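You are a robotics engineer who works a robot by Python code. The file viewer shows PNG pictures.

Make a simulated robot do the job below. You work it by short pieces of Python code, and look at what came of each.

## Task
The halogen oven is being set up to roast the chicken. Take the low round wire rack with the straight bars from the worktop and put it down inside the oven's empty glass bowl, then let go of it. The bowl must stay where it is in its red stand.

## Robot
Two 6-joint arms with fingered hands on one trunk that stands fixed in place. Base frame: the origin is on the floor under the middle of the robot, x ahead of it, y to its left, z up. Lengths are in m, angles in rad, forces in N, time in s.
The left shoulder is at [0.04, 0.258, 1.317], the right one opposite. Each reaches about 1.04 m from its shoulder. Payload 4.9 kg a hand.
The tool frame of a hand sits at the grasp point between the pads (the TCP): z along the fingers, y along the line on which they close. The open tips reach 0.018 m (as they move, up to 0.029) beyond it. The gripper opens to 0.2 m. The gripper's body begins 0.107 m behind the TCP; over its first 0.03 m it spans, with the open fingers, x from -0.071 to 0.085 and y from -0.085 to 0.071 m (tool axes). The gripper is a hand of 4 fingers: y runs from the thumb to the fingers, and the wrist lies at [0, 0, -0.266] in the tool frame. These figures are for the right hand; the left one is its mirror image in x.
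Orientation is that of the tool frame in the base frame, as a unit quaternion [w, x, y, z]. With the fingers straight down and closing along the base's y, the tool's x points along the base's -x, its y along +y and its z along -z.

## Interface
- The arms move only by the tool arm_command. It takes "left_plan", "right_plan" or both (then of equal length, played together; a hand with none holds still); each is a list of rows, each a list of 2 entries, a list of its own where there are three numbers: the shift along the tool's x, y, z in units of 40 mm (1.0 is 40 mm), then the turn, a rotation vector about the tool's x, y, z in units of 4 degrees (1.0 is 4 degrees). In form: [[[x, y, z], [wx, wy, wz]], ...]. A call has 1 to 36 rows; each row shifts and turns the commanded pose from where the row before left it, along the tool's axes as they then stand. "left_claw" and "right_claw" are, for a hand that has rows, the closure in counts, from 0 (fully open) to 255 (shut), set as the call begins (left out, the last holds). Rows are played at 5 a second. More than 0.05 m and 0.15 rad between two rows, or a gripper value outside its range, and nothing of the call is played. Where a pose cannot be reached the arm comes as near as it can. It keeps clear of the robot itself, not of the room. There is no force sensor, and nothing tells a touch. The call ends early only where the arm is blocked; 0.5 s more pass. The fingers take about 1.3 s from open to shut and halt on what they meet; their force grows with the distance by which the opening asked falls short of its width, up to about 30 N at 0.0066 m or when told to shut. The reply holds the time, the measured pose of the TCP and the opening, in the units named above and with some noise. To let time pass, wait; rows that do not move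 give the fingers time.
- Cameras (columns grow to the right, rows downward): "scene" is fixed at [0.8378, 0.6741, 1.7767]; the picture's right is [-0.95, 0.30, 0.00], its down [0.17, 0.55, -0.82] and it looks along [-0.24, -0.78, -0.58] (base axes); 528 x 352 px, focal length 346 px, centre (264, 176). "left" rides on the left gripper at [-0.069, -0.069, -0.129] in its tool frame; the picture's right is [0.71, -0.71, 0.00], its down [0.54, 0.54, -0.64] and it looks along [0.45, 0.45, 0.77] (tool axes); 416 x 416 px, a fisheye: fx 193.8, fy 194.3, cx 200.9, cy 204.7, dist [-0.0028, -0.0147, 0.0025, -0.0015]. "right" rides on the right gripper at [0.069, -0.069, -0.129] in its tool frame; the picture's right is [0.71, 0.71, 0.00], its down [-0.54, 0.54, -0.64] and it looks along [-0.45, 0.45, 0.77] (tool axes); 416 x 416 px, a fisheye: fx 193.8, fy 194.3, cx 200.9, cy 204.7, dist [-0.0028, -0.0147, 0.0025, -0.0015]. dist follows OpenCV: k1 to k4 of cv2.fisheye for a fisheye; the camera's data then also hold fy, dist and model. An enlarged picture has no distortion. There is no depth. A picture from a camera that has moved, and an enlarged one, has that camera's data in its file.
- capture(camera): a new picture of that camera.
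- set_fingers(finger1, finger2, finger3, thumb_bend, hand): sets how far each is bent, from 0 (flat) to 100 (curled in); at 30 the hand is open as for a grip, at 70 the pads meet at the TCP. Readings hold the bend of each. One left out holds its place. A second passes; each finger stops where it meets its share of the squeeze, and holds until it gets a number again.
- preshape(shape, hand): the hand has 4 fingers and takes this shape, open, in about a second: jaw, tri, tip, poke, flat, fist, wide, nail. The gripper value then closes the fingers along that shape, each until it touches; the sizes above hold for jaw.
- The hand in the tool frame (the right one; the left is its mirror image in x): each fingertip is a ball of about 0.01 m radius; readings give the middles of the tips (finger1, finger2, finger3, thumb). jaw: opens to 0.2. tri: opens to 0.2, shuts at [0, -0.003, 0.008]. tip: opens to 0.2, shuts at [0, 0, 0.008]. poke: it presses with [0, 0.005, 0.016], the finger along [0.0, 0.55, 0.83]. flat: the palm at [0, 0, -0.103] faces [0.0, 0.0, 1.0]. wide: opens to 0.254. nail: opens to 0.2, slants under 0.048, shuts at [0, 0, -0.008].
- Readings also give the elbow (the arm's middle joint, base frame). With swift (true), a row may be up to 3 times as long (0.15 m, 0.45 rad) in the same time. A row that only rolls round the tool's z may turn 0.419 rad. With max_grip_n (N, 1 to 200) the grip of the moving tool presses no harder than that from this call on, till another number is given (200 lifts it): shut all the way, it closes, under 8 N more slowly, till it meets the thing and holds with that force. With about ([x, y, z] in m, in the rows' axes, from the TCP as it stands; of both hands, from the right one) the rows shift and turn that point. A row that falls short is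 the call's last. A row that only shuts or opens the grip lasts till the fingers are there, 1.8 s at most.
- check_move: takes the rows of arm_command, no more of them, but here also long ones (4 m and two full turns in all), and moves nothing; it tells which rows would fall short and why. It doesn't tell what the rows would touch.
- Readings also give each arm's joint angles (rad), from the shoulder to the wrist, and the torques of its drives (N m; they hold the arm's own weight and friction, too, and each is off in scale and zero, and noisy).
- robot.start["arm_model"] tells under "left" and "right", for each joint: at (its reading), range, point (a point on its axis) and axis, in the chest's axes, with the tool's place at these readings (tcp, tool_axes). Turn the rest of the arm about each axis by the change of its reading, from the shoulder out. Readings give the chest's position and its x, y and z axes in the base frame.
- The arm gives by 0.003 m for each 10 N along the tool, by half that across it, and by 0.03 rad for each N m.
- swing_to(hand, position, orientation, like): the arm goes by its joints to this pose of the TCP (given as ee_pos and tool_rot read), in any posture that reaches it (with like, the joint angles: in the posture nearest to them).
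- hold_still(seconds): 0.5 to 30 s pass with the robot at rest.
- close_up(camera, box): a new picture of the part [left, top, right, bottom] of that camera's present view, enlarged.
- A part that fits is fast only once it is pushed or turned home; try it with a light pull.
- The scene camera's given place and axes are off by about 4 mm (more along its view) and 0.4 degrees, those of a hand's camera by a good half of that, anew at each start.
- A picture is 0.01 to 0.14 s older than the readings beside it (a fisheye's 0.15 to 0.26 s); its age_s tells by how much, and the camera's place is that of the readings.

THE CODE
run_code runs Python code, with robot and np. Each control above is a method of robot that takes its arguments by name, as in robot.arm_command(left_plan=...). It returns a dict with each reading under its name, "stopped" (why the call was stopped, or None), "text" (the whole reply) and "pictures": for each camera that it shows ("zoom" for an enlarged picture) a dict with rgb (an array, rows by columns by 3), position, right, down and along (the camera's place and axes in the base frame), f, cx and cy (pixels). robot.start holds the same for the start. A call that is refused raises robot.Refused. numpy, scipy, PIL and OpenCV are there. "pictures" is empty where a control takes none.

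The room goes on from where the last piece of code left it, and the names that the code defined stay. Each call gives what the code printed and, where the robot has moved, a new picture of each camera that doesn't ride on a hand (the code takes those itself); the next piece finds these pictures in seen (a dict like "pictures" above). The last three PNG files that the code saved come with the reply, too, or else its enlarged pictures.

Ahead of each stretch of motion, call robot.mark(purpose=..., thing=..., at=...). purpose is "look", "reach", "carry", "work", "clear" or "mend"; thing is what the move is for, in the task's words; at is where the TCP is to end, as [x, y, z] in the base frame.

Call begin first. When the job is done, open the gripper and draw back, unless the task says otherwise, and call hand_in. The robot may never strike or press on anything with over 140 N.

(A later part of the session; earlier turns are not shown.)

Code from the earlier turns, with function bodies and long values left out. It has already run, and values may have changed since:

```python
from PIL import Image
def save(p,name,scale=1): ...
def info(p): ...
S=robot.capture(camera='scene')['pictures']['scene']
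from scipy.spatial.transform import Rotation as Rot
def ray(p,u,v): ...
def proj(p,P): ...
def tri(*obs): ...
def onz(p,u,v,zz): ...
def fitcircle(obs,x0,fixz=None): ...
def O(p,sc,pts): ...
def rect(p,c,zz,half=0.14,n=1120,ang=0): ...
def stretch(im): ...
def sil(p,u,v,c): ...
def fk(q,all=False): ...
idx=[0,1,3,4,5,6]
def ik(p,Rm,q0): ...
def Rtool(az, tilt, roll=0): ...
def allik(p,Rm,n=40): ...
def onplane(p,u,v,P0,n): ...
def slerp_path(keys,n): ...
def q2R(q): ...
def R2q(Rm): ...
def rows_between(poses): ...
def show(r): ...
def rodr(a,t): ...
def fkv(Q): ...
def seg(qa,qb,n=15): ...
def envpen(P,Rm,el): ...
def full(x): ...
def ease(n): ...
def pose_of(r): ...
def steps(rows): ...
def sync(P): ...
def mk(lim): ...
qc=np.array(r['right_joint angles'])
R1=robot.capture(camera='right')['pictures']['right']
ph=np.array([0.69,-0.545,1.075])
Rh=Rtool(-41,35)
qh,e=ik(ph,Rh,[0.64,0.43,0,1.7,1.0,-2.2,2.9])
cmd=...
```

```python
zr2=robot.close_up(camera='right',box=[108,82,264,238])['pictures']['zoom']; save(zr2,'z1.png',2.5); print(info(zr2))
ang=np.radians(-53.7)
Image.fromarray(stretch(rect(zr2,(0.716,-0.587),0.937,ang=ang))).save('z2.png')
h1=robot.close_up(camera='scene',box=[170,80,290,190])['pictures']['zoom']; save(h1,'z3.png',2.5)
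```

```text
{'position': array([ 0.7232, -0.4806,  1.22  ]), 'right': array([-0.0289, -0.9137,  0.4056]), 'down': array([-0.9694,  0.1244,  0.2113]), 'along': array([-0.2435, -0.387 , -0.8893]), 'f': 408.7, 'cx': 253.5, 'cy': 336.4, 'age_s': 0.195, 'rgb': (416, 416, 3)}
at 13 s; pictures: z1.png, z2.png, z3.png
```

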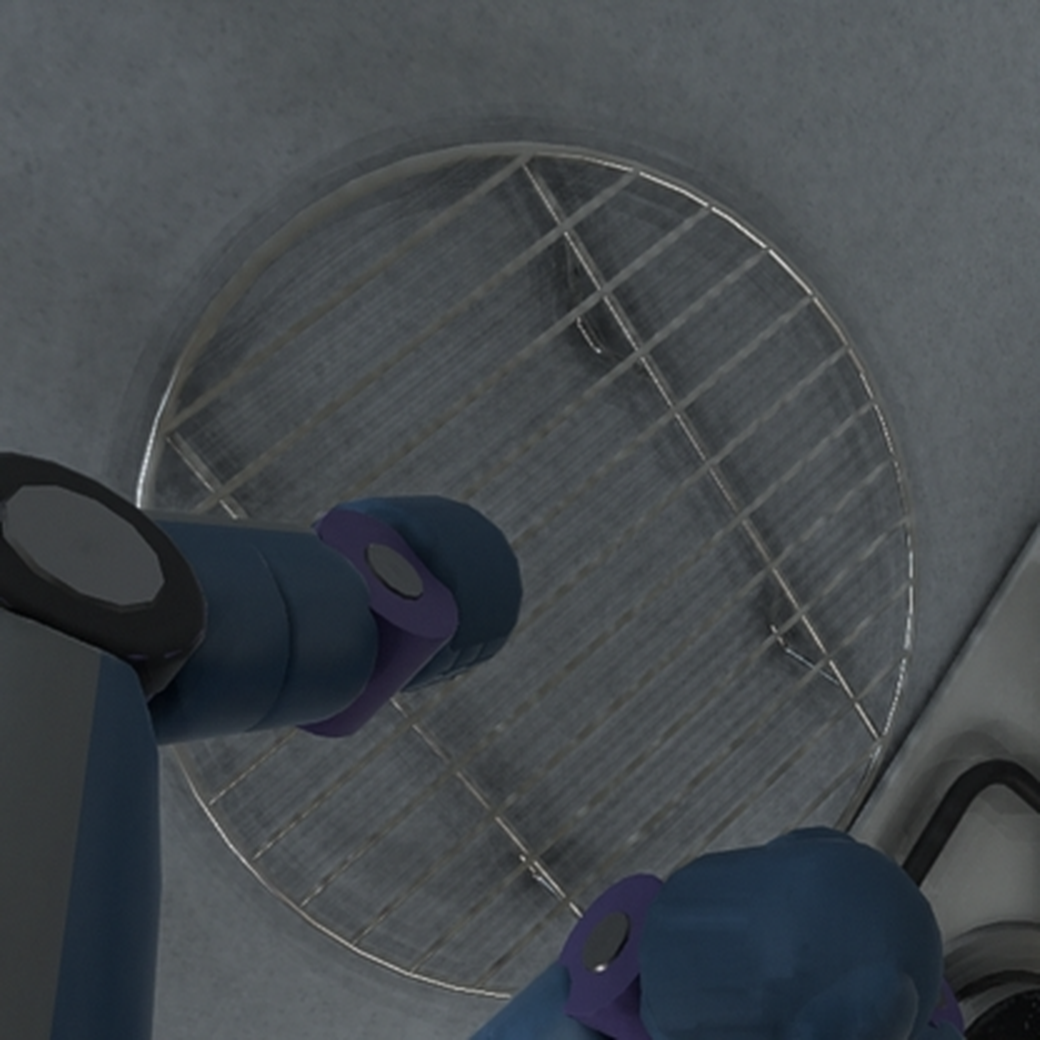

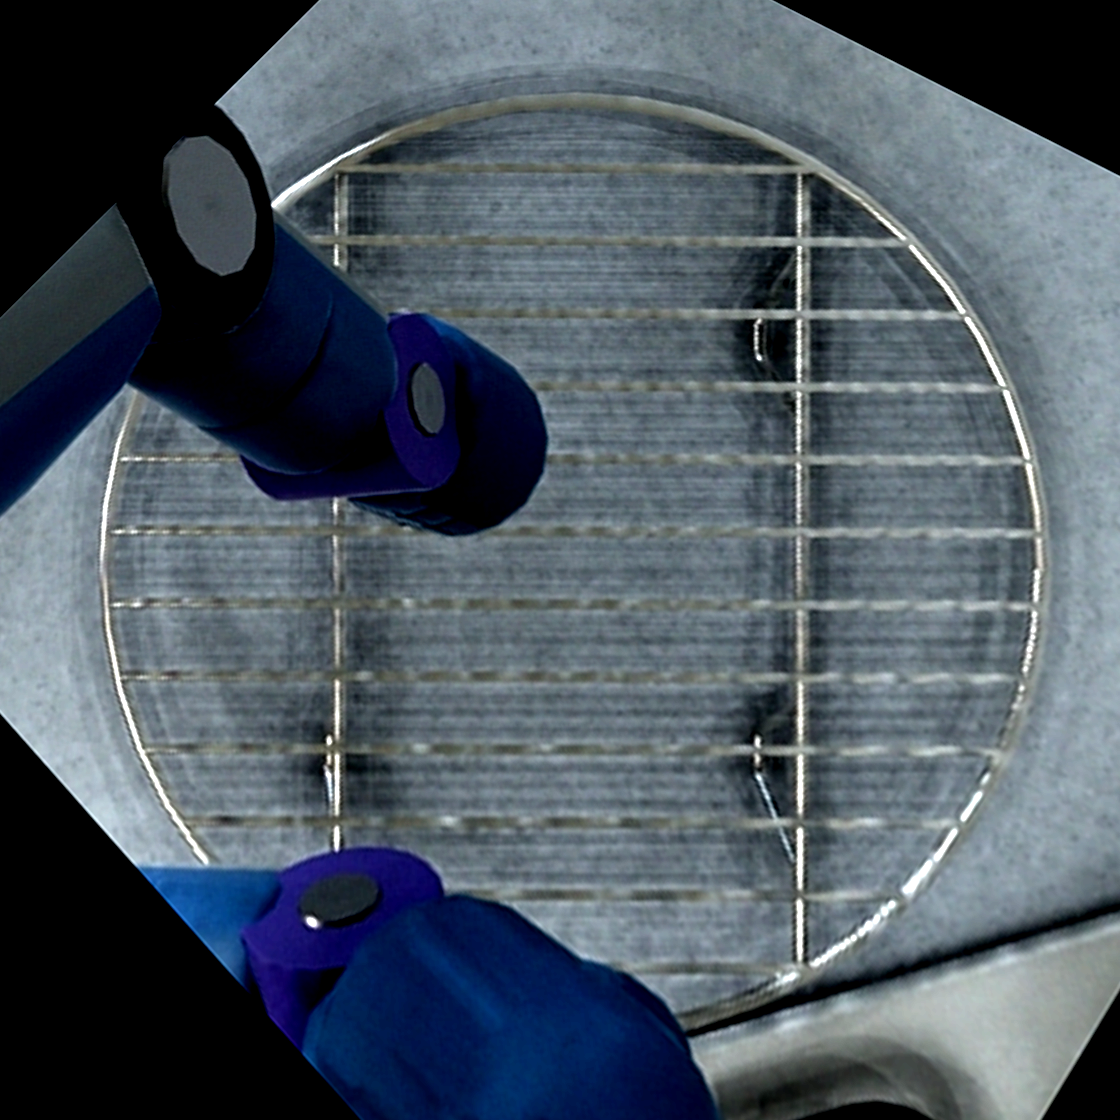

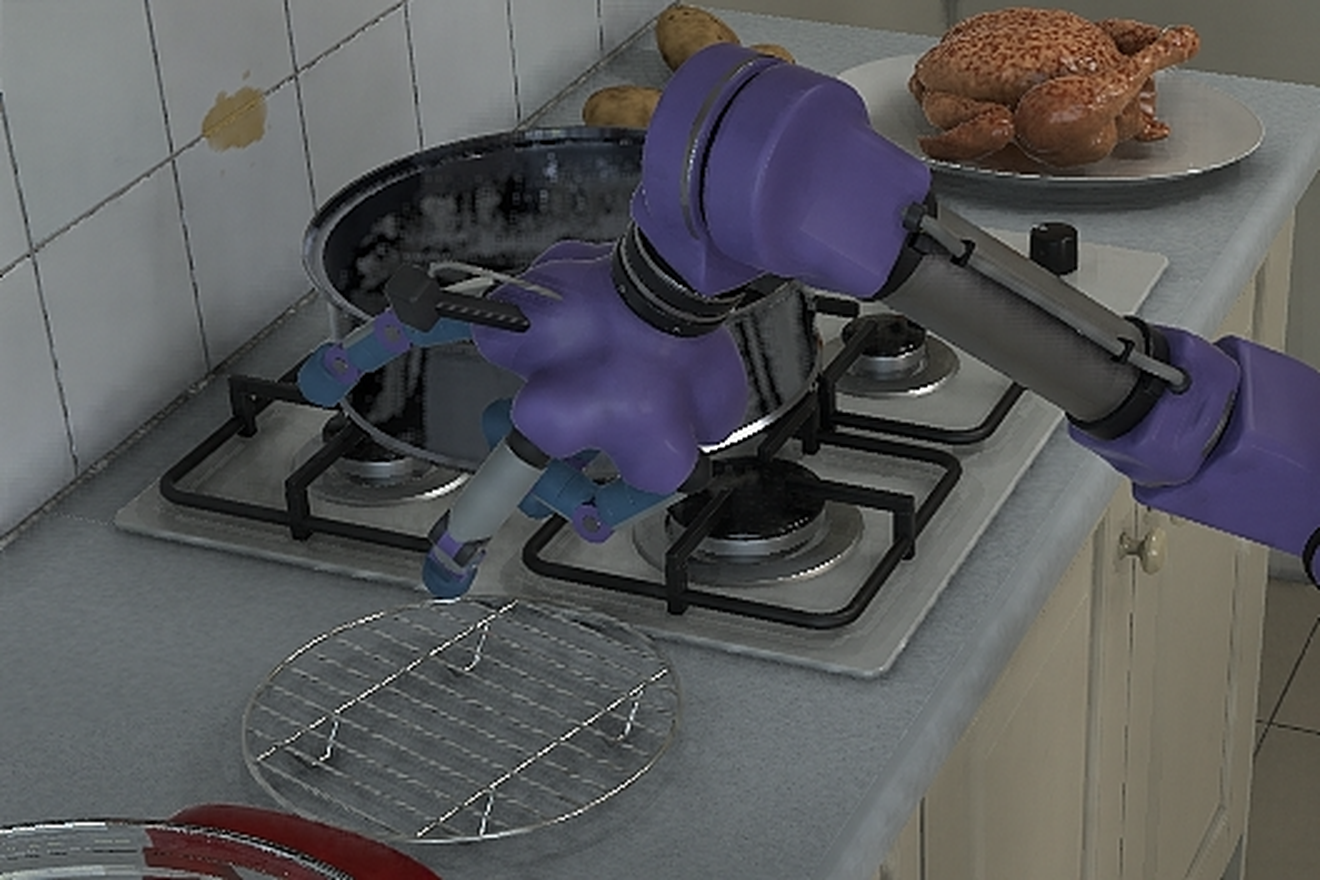

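```python
RC=np.array([0.716,-0.5898,0.937]); AZ=-53.8; TILT=34
def tcp_for_ball(b,Rm): return np.array(b)-0.008*Rm[:,2]
Rg=Rtool(AZ,TILT)
pg=tcp_for_ball(RC+[0,0,0.0063+0.016],Rg); print(pg)
s=ease(8)
poses=[(cmd[0]+(pg-cmd[0])*np.array([1-(1-t)**1.5,1-(1-t)**1.5,t]),Rtool(-41+(AZ+41)*t,35+(TILT-35)*t)) for t in s]
q0=qh
for p,Rm in poses:
    q0,e=ik(p,Rm,q0); print(p,q0,round(e,4))
rows=rows_between(poses); print(steps(rows))
ck=robot.check_move(right_plan=rows); print(ck['text'])
if 'would fall short' not in ck['text']:
    r=robot.arm_command(right_plan=rows); show(r); cmd=poses[-1]; rpre=r
    print('err',pose_of(r)[0]-cmd[0],np.degrees(Rot.from_matrix(pose_of(r)[1]@cmd[1].T).as_rotvec()))
    R3=robot.capture(camera='right')['pictures']['right']; save(R3,'R.png',2)
    zr3=robot.close_up(camera='right',box=[130,90,290,250])['pictures']['zoom']; save(zr3,'z1.png',2.5)
    zs3=robot.close_up(camera='scene',box=[165,130,250,190])['pictures']['zoom']; save(zs3,'z2.png',2.5)
```

```text
[ 0.7134 -0.5862  0.9659]
[ 0.69  -0.545  1.075] [ 0.5864  0.5347  0.      1.6664  0.921  -2.1923  2.9379] 0.0
[ 0.6925 -0.5493  1.0672] [ 0.5843  0.5302  0.      1.6461  0.8937 -2.167   2.9319] 0.0
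[ 0.6963 -0.5561  1.0544] [ 0.5818  0.5224  0.      1.6125  0.8503 -2.1273  2.9242] 0.0
[ 0.7007 -0.5639  1.0383] [ 0.5801  0.5114  0.      1.5697  0.7976 -2.0797  2.9181] 0.0
[ 0.7051 -0.5716  1.0205] [ 0.5796  0.4983  0.      1.5222  0.742  -2.0303  2.916 ] 0.0
[ 0.7088 -0.5781  1.0027] [ 0.5803  0.4841  0.      1.4751  0.6889 -1.9843  2.9189] 0.0
[ 0.7114 -0.5828  0.9866] [ 0.5811  0.4705  0.      1.4336  0.6428 -1.9458  2.926 ] 0.0
[ 0.7129 -0.5854  0.9738] [ 0.5812  0.4589  0.      1.4027  0.6077 -1.918   2.9352] 0.0
[ 0.7134 -0.5862  0.9659] [ 0.5804  0.4512  0.      1.3859  0.5871 -1.9032  2.9431] 0.0
(np.float64(0.0199), np.float64(0.037))
every row is in reach
right fingertips at the last pose, as now bent (base frame): [[0.769, -0.663, 1.02], [0.684, -0.614, 0.959], [0.707, -0.578, 1.028], [0.747, -0.567, 0.959]]
stopped None
clock 14.8
right_ee_pos [0.7126, -0.5861, 0.9652]
right_tool_rot [0.131, 0.853, -0.433, 0.26]
right_finger_gap 0.1014
right_bend [30.0, 58.0, 100.0, 58.0]
right_fingertips [[0.1092, -0.0002, 0.0082], [0.0004, 0.0401, 0.0079], [0.0261, -0.0003, -0.0581], [0.0001, -0.0391, 0.008]]
right_joint angles [0.579, 0.452, 0.0, 1.388, 0.592, -1.904, 2.943]
right_joint torques [24.45, 11.66, -0.08, 10.95, -0.9, 0.23, 0.24]
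err [-0.0008  0.0001 -0.0007] [0.1741 0.0085 0.0028]
at 15 s; pictures: scene, R.png, z1.png, z2.png
```

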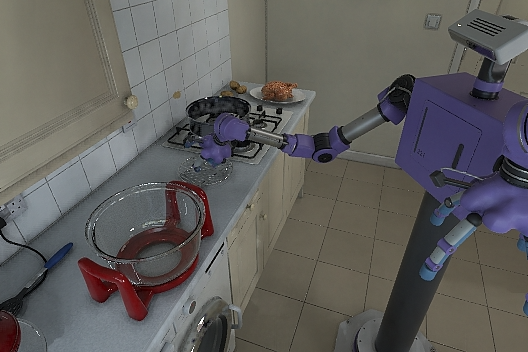

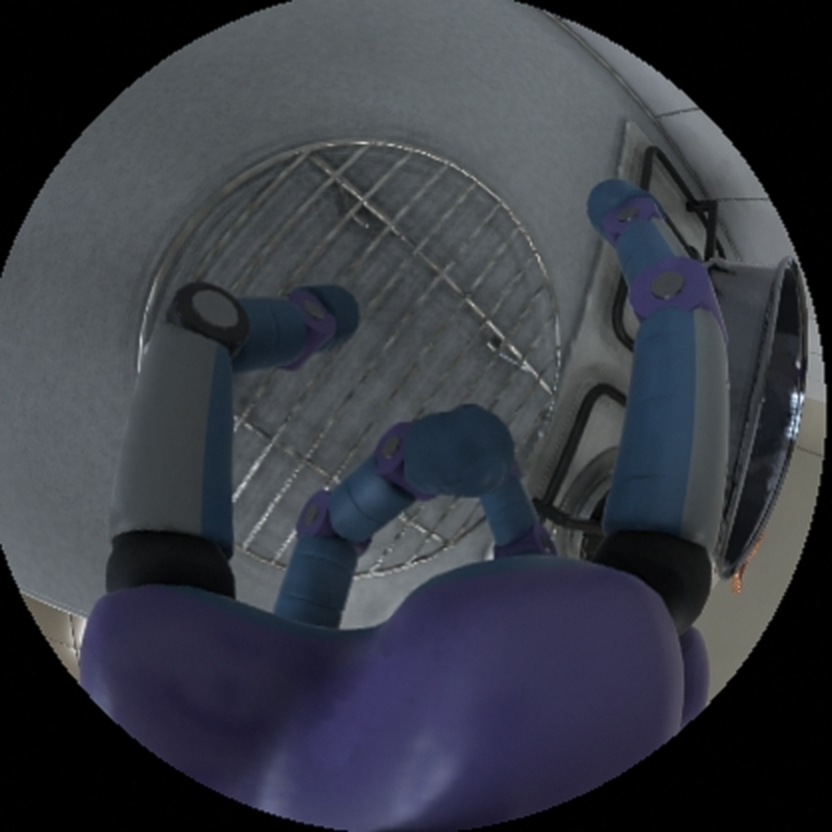

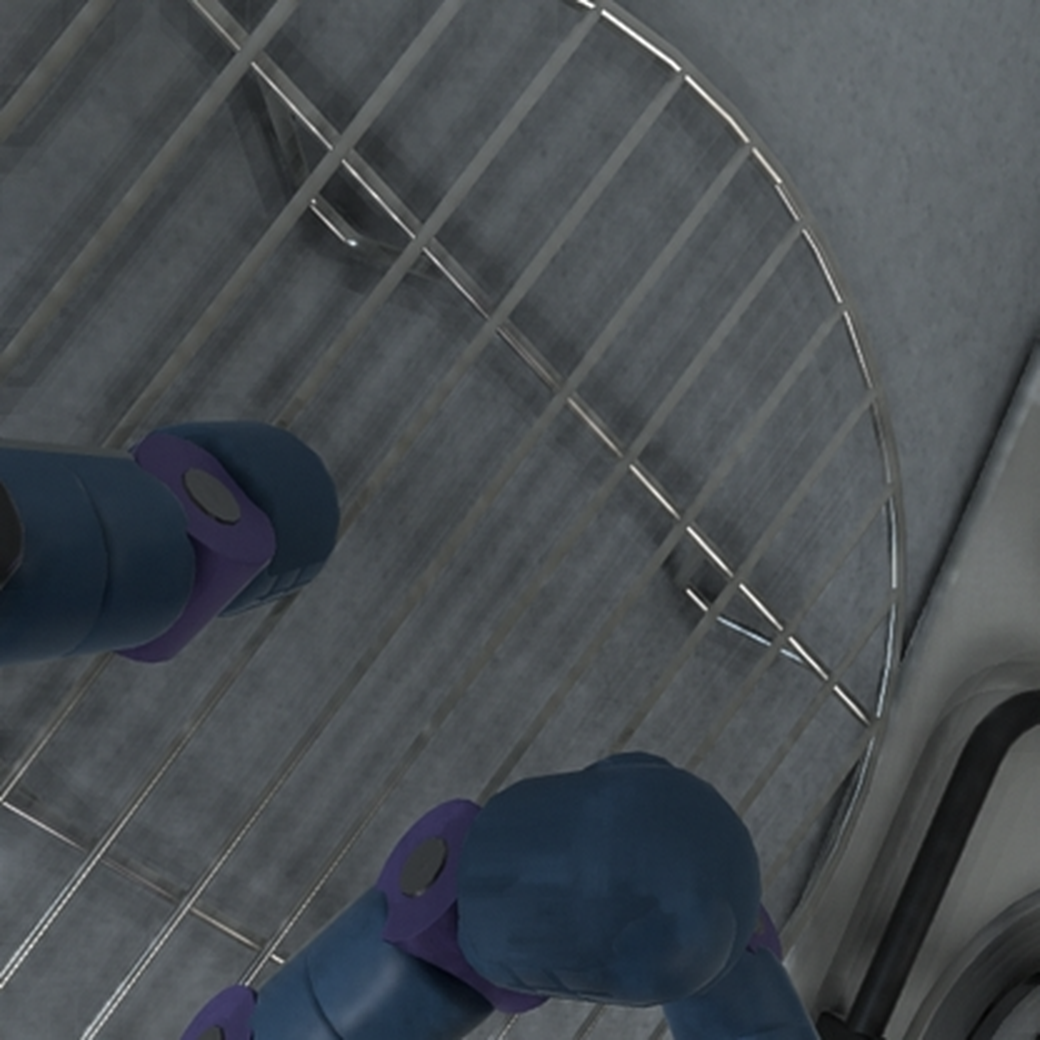

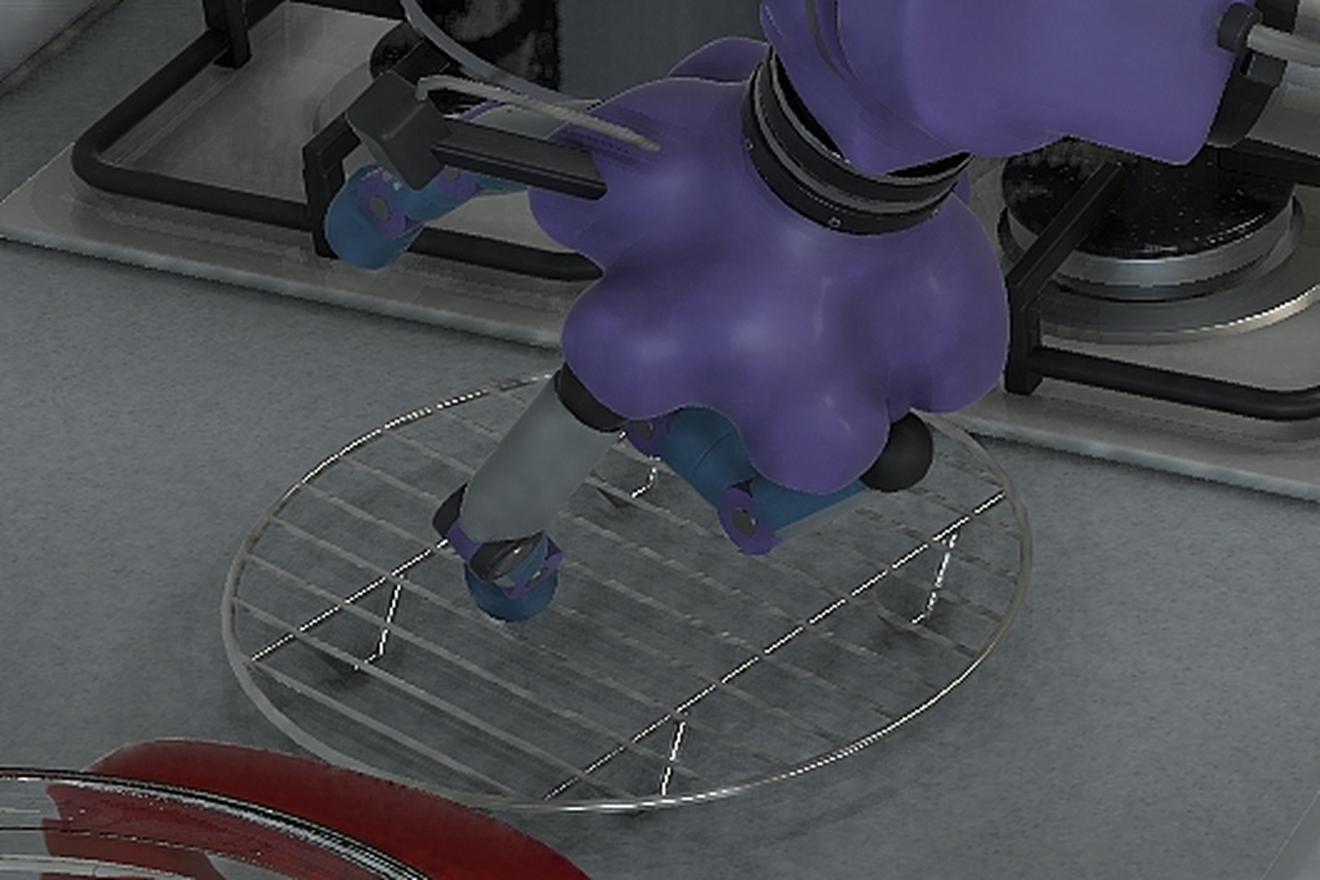

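```python
from PIL import ImageDraw
zr3b=robot.close_up(camera='right',box=[60,60,300,300])['pictures']['zoom']
ang=np.radians(AZ)
def tips_base(r):
    p,Rm=pose_of(r); return np.array(r['right_fingertips'])@Rm.T+p
def torack(P,c=RC,a=None):
    a=ang if a is None else a
    return (np.atleast_2d(P)-c)@Rot.from_euler('z',a).as_matrix()
print(torack(tips_base(rpre)))
def profile(p,c,zz,x0,x1):
    im=rect(p,c,zz,ang=ang).astype(float).mean(2)
    return im
for nm,pp in (('z1.png',zr3),('z2.png',zr3b)):
    im=Image.fromarray(stretch(rect(pp,RC,0.937,ang=ang))); d=ImageDraw.Draw(im)
    for k in range(12):
        y=560-(k-5.5)*0.01817/0.00025; d.line([(600,y),(640,y)],fill='red'); d.line([(880,y),(900,y)],fill='red')
    for x in (-0.058,0.058): d.line([(560+x/0.00025,570),(560+x/0.00025,590)],fill='red')
    for t in torack(tips_base(rpre))[[1,3]]:
        x,y=560+t[0]/0.00025,560-t[1]/0.00025; d.ellipse([x-40,y-40,x+40,y+40],outline='yellow')
    im.save(nm)
im=Image.fromarray(zr3['rgb']).resize((1040,1040),Image.LANCZOS); d=ImageDraw.Draw(im)
for t in tips_base(rpre):
    uv=(proj(zr3,t)[0]+.5)*2.5; rad=0.01/((t-zr3['position'])@zr3['along'])*zr3['f']*2.5
    d.ellipse([uv[0]-rad,uv[1]-rad,uv[0]+rad,uv[1]+rad],outline='yellow')
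im.save('z3.png')
```

```text
[[ 0.0903 -0.0004  0.0822]
 [-0.0003 -0.0406  0.0218]
 [-0.0157 -0.0004  0.091 ]
 [-0.0005  0.0386  0.0217]]
at 15 s; pictures: z1.png, z2.png, z3.png
```

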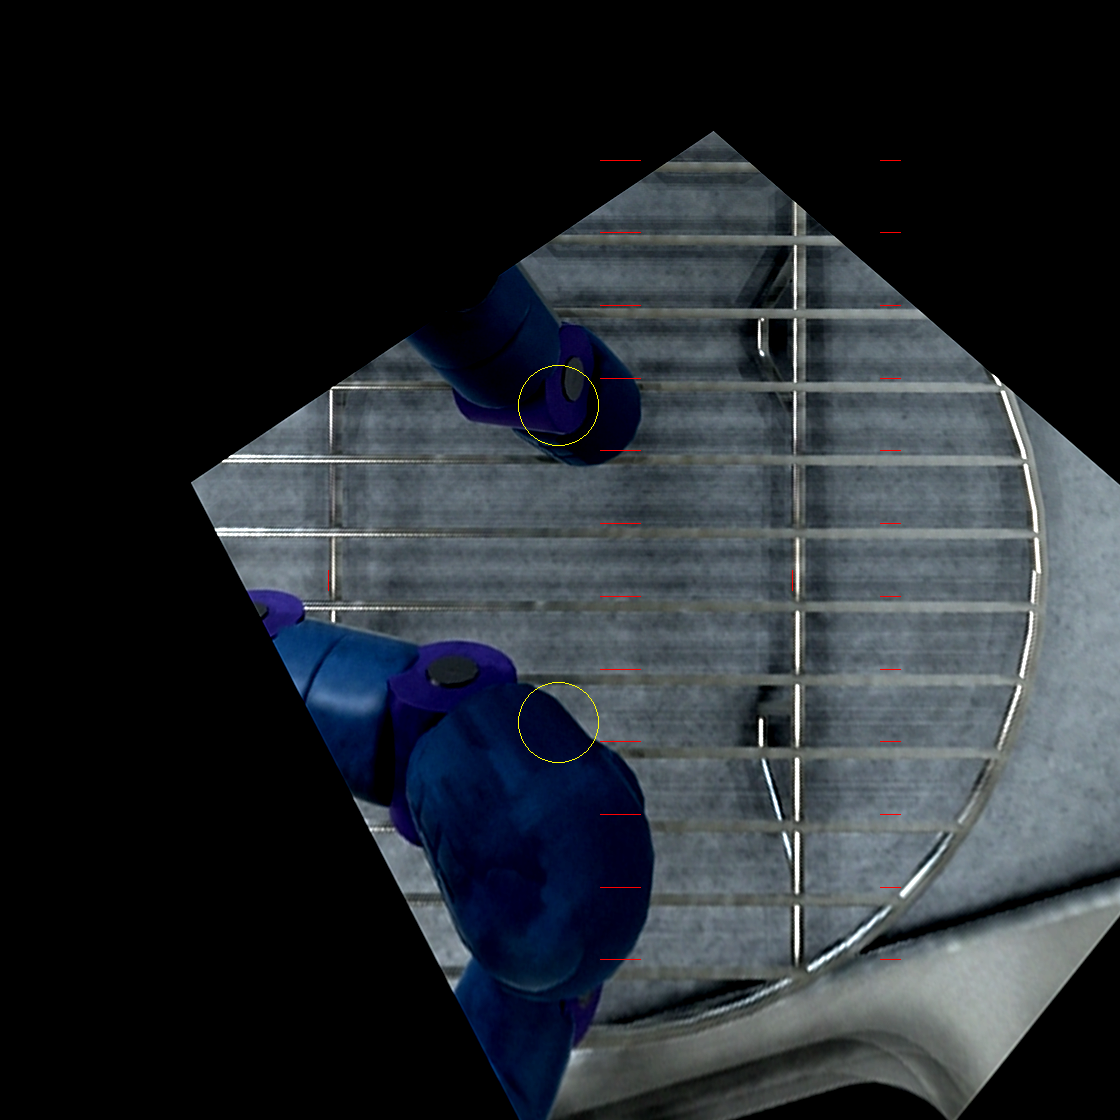

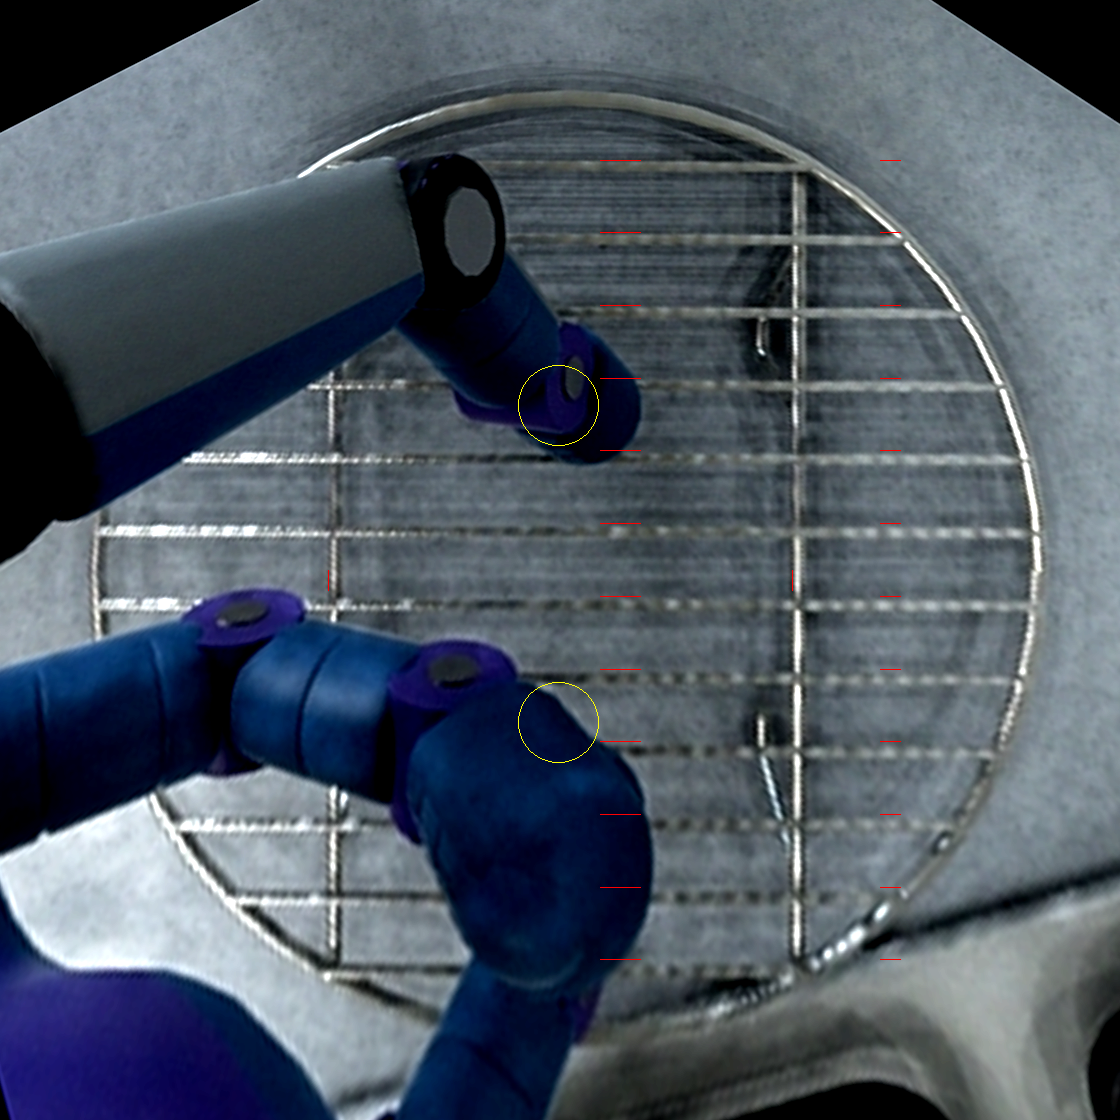

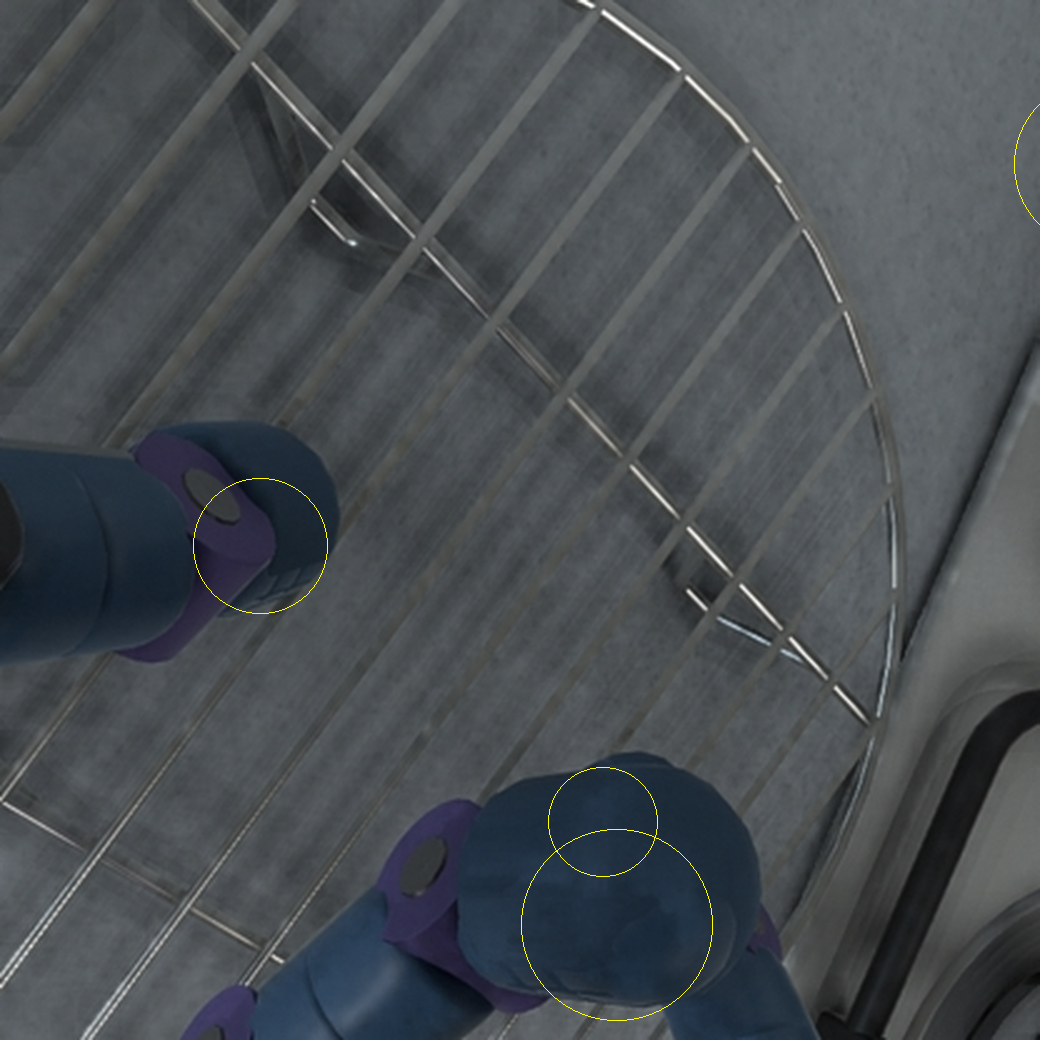

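```python
Rz=Rot.from_euler('z',AZ,degrees=True).as_matrix()
tb=torack(tips_base(rpre))[[1,3]].mean(0)
want=np.array([0.0015,-0.0029,0.0075])
dlt=Rz@(want-tb); print(dlt)
poses=[(cmd[0]+dlt*np.array([a,a,b]),cmd[1]) for a,b in [(0,0),(0.6,0.3),(1,0.6),(1,0.83),(1,1)]]
r=robot.arm_command(right_plan=rows_between(poses)); show(r); cmd=poses[-1]
def jac_force(r,r0):
    q=np.array(r['right_joint angles']);T,pts,axs=fk(q,True)
    J=np.array([np.cross(axs[i],T[:3,3]-pts[i]) for i in idx])
    dt=(np.array(r['right_joint torques'])-np.array(r0['right_joint torques']))[idx]
    return -np.linalg.lstsq(J,dt,rcond=None)[0]
def rep(r):
    print('err',pose_of(r)[0]-cmd[0],np.degrees(Rot.from_matrix(pose_of(r)[1]@cmd[1].T).as_rotvec()),'force',jac_force(r,rpre).round(1))
    print('tips in rack',torack(tips_base(r))[[1,3]])
rep(r)
zr4=robot.close_up(camera='right',box=[130,120,220,210])['pictures']['zoom']; save(zr4,'z1.png',2)
zs4=robot.close_up(camera='scene',box=[165,130,250,190])['pictures']['zoom']; save(zs4,'z2.png',2.5)
```

```text
[-0.0004 -0.0026 -0.0142]
stopped None
clock 16.1
right_ee_pos [0.713, -0.5887, 0.9542]
right_tool_rot [0.132, 0.852, -0.433, 0.262]
right_finger_gap 0.1013
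right_bend [30.0, 59.0, 100.0, 58.0]
right_fingertips [[0.1092, -0.0002, 0.0082], [0.001, 0.0386, 0.0074], [0.0261, -0.0003, -0.0581], [0.0001, -0.0391, 0.008]]
right_joint angles [0.567, 0.452, 0.0, 1.374, 0.571, -1.868, 2.93]
right_joint torques [21.57, 9.39, 0.09, 8.96, 0.17, 0.47, 0.33]
err [0.     0.0001 0.0025] [-0.038  -0.1673 -0.0464] force [-1.5 -1.   5.1]
tips in rack [[ 0.0023 -0.0404  0.0116]
 [ 0.0019  0.0373  0.0107]]
at 16 s; pictures: scene, z1.png, z2.png
```

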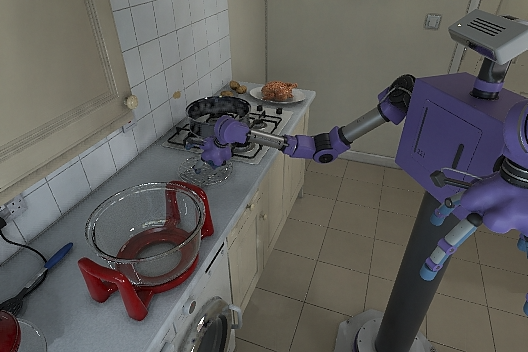

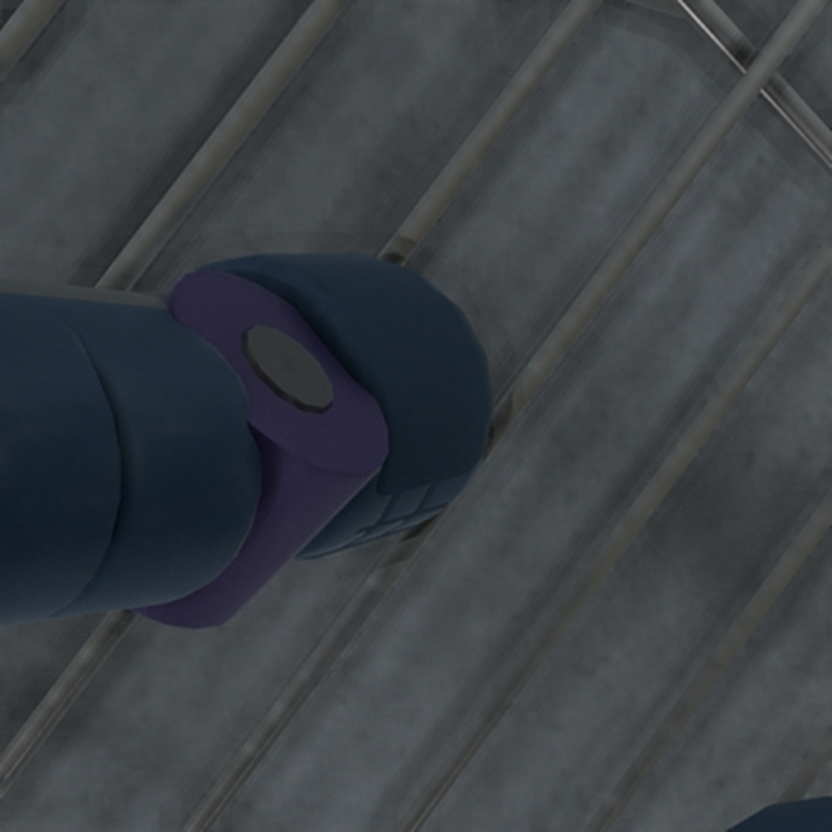

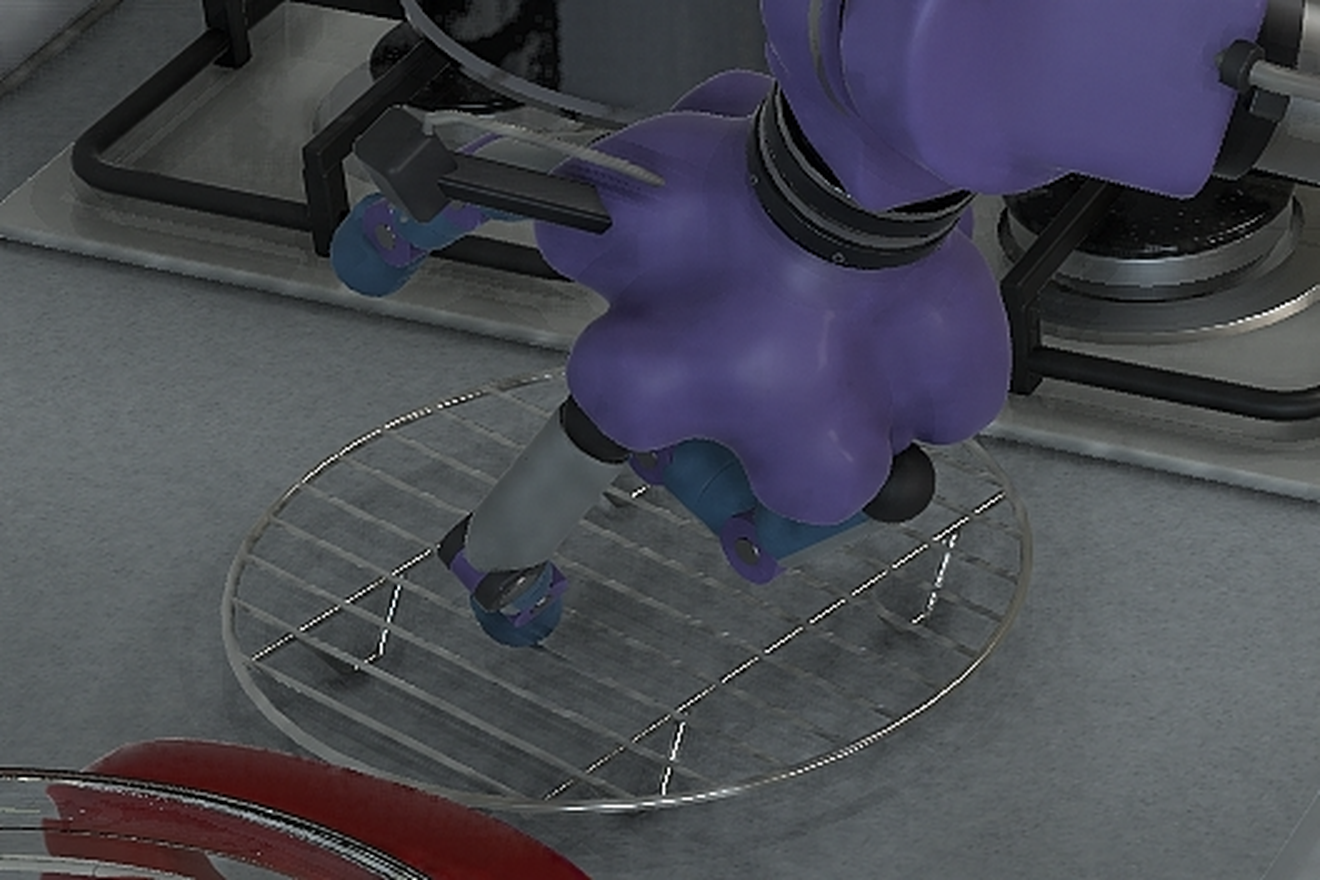

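```python
dlt=Rz@np.array([0,0.001,-0.004])
poses=[(cmd[0]+dlt*a,cmd[1]) for a in (0,0.55,1)]
r=robot.arm_command(right_plan=rows_between(poses),max_grip_n=15); cmd=poses[-1]; print(r['right_fingertips'],r['right_bend']); rep(r)
```

```text
[[0.1092, -0.0002, 0.0082], [0.0004, 0.0386, 0.0066], [0.0261, -0.0003, -0.0581], [0.0001, -0.0391, 0.008]] [30.0, 59.0, 100.0, 58.0]
err [-0.0001 -0.0009  0.0056] [-0.1984 -0.5775  0.2397] force [-1.  -2.3 12.9]
tips in rack [[ 0.0023 -0.04    0.0109]
 [ 0.0025  0.0377  0.01  ]]
at 17 s; pictures: scene
```

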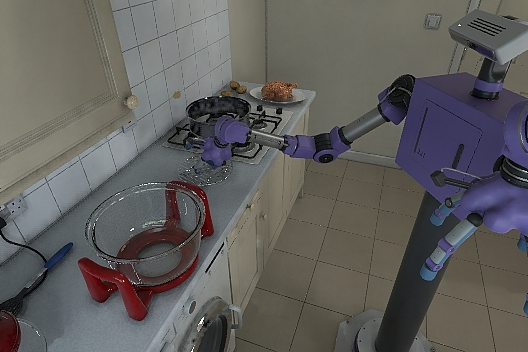

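```python
r=robot.set_fingers(finger2=65,thumb_bend=65,hand='right'); show(r); rep(r)
zr5=robot.close_up(camera='right',box=[130,120,220,210])['pictures']['zoom']; save(zr5,'z1.png',2)
zr5b=robot.close_up(camera='right',box=[130,90,290,250])['pictures']['zoom']
Image.fromarray(stretch(rect(zr5b,RC,0.939,ang=ang))).save('z3.png')
zs5=robot.close_up(camera='scene',box=[165,130,250,190])['pictures']['zoom']; save(zs5,'z2.png',2.5)
```

```text
stopped None
clock 18.1
right_ee_pos [0.7139, -0.5872, 0.9508]
right_tool_rot [0.13, 0.853, -0.431, 0.264]
right_finger_gap 0.0994
right_bend [30.0, 59.0, 100.0, 63.0]
right_fingertips [[0.1092, -0.0002, 0.0082], [0.001, 0.0363, 0.0097], [0.0261, -0.0003, -0.0581], [-0.0003, -0.0334, 0.012]]
right_joint angles [0.564, 0.449, 0.0, 1.374, 0.565, -1.855, 2.929]
right_joint torques [19.53, 11.88, 0.12, 7.15, -0.75, -0.54, 0.29]
err [0.0001 0.001  0.0031] [ 0.0137 -0.4016  0.2888] force [0.9 2.9 6.9]
tips in rack [[ 0.0031 -0.0364  0.0061]
 [ 0.003   0.0333  0.0039]]
at 18 s; pictures: scene, z1.png, z3.png, z2.png
```

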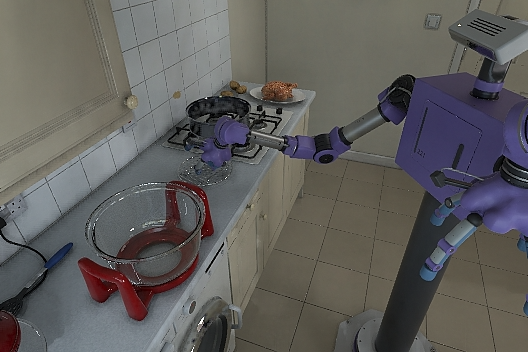

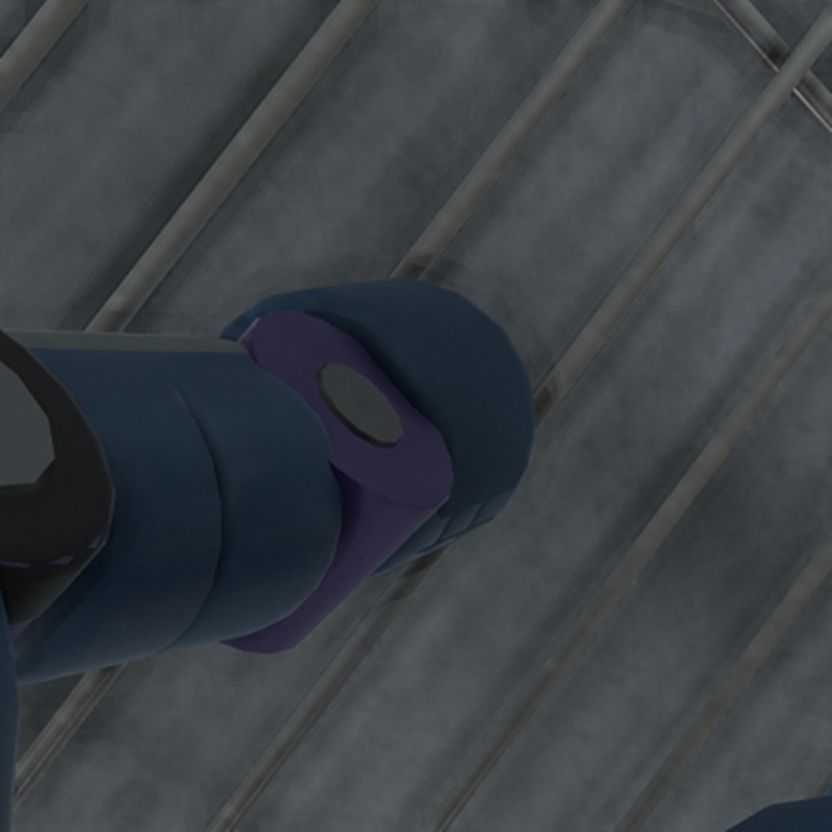

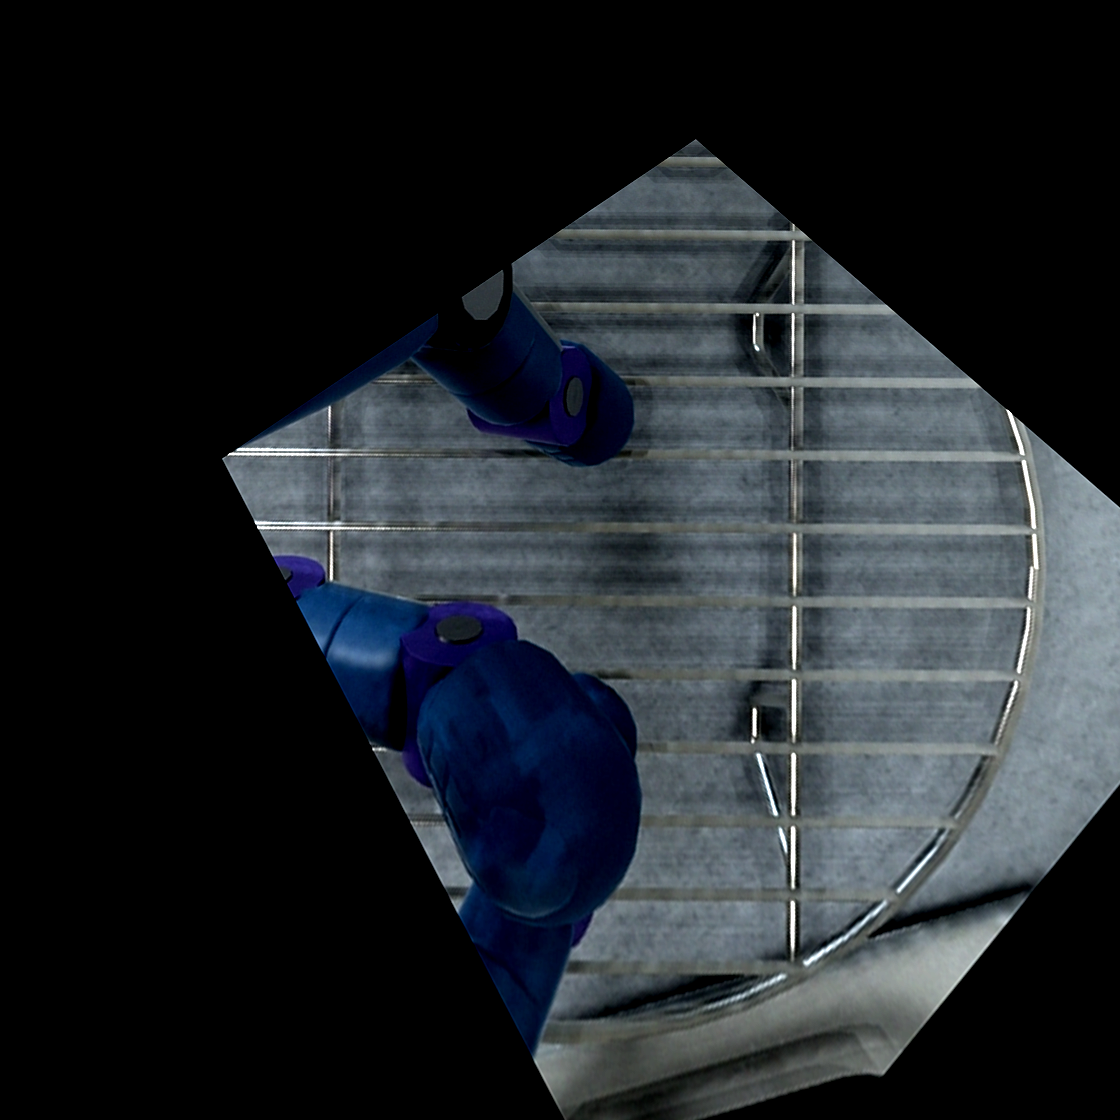

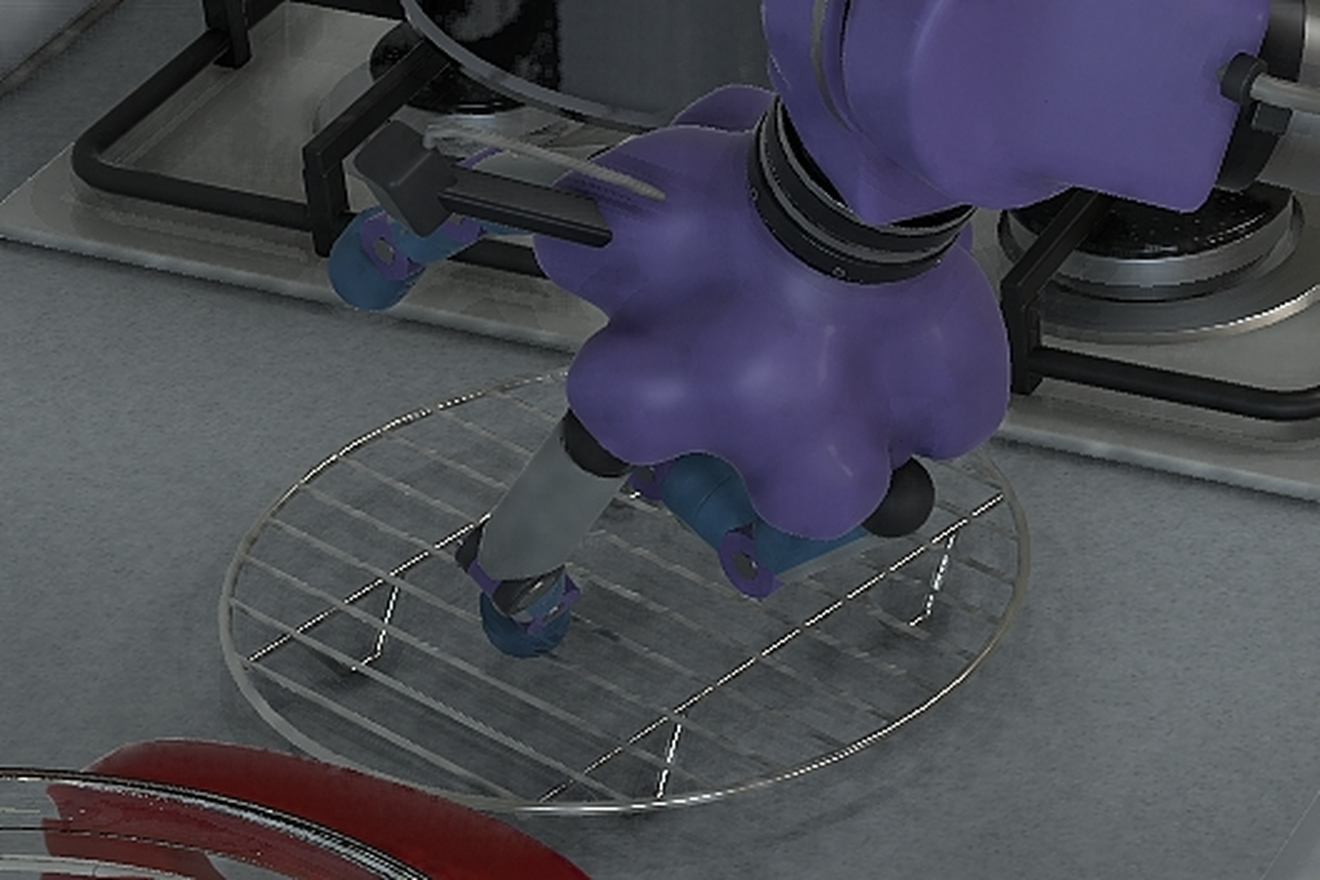

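```python
robot.mark(purpose="carry",thing="low round wire rack",at=[0.935,-0.141,0.985])
poses=[(cmd[0]+np.array([0,0,dz]),cmd[1]) for dz in (0,0,0.002,0.005,0.009,0.015,0.022,0.028,0.032)]
r=robot.arm_command(right_plan=rows_between(poses)); cmd=poses[-1]; show(r); rep(r); rl=r
zr6=robot.close_up(camera='right',box=[130,120,220,210])['pictures']['zoom']; save(zr6,'z1.png',2)
zr6b=robot.close_up(camera='right',box=[130,90,290,250])['pictures']['zoom']; save(zr6b,'z3.png',2)
zs6=robot.close_up(camera='scene',box=[165,130,250,190])['pictures']['zoom']; save(zs6,'z2.png',2.5)
```

```text
stopped None
clock 20.2
right_ee_pos [0.7143, -0.5897, 0.9797]
right_tool_rot [0.131, 0.853, -0.432, 0.26]
right_finger_gap 0.0984
right_bend [30.0, 60.0, 100.0, 65.0]
right_fingertips [[0.1092, -0.0002, 0.0082], [-0.0002, 0.0334, 0.0088], [0.0261, -0.0003, -0.0581], [-0.0003, -0.0284, 0.0124]]
right_joint angles [0.599, 0.461, 0.0, 1.393, 0.613, -1.934, 2.948]
right_joint torques [24.23, 11.32, 0.19, 10.57, -0.89, 0.17, 0.3]
err [ 0.0005 -0.0015  0.    ] [0.1443 0.0237 0.1006] force [-0.5  0.   0.7]
tips in rack [[ 0.0037 -0.0347  0.0352]
 [ 0.0055  0.0271  0.0323]]
at 20 s; pictures: scene, z1.png, z3.png, z2.png
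```

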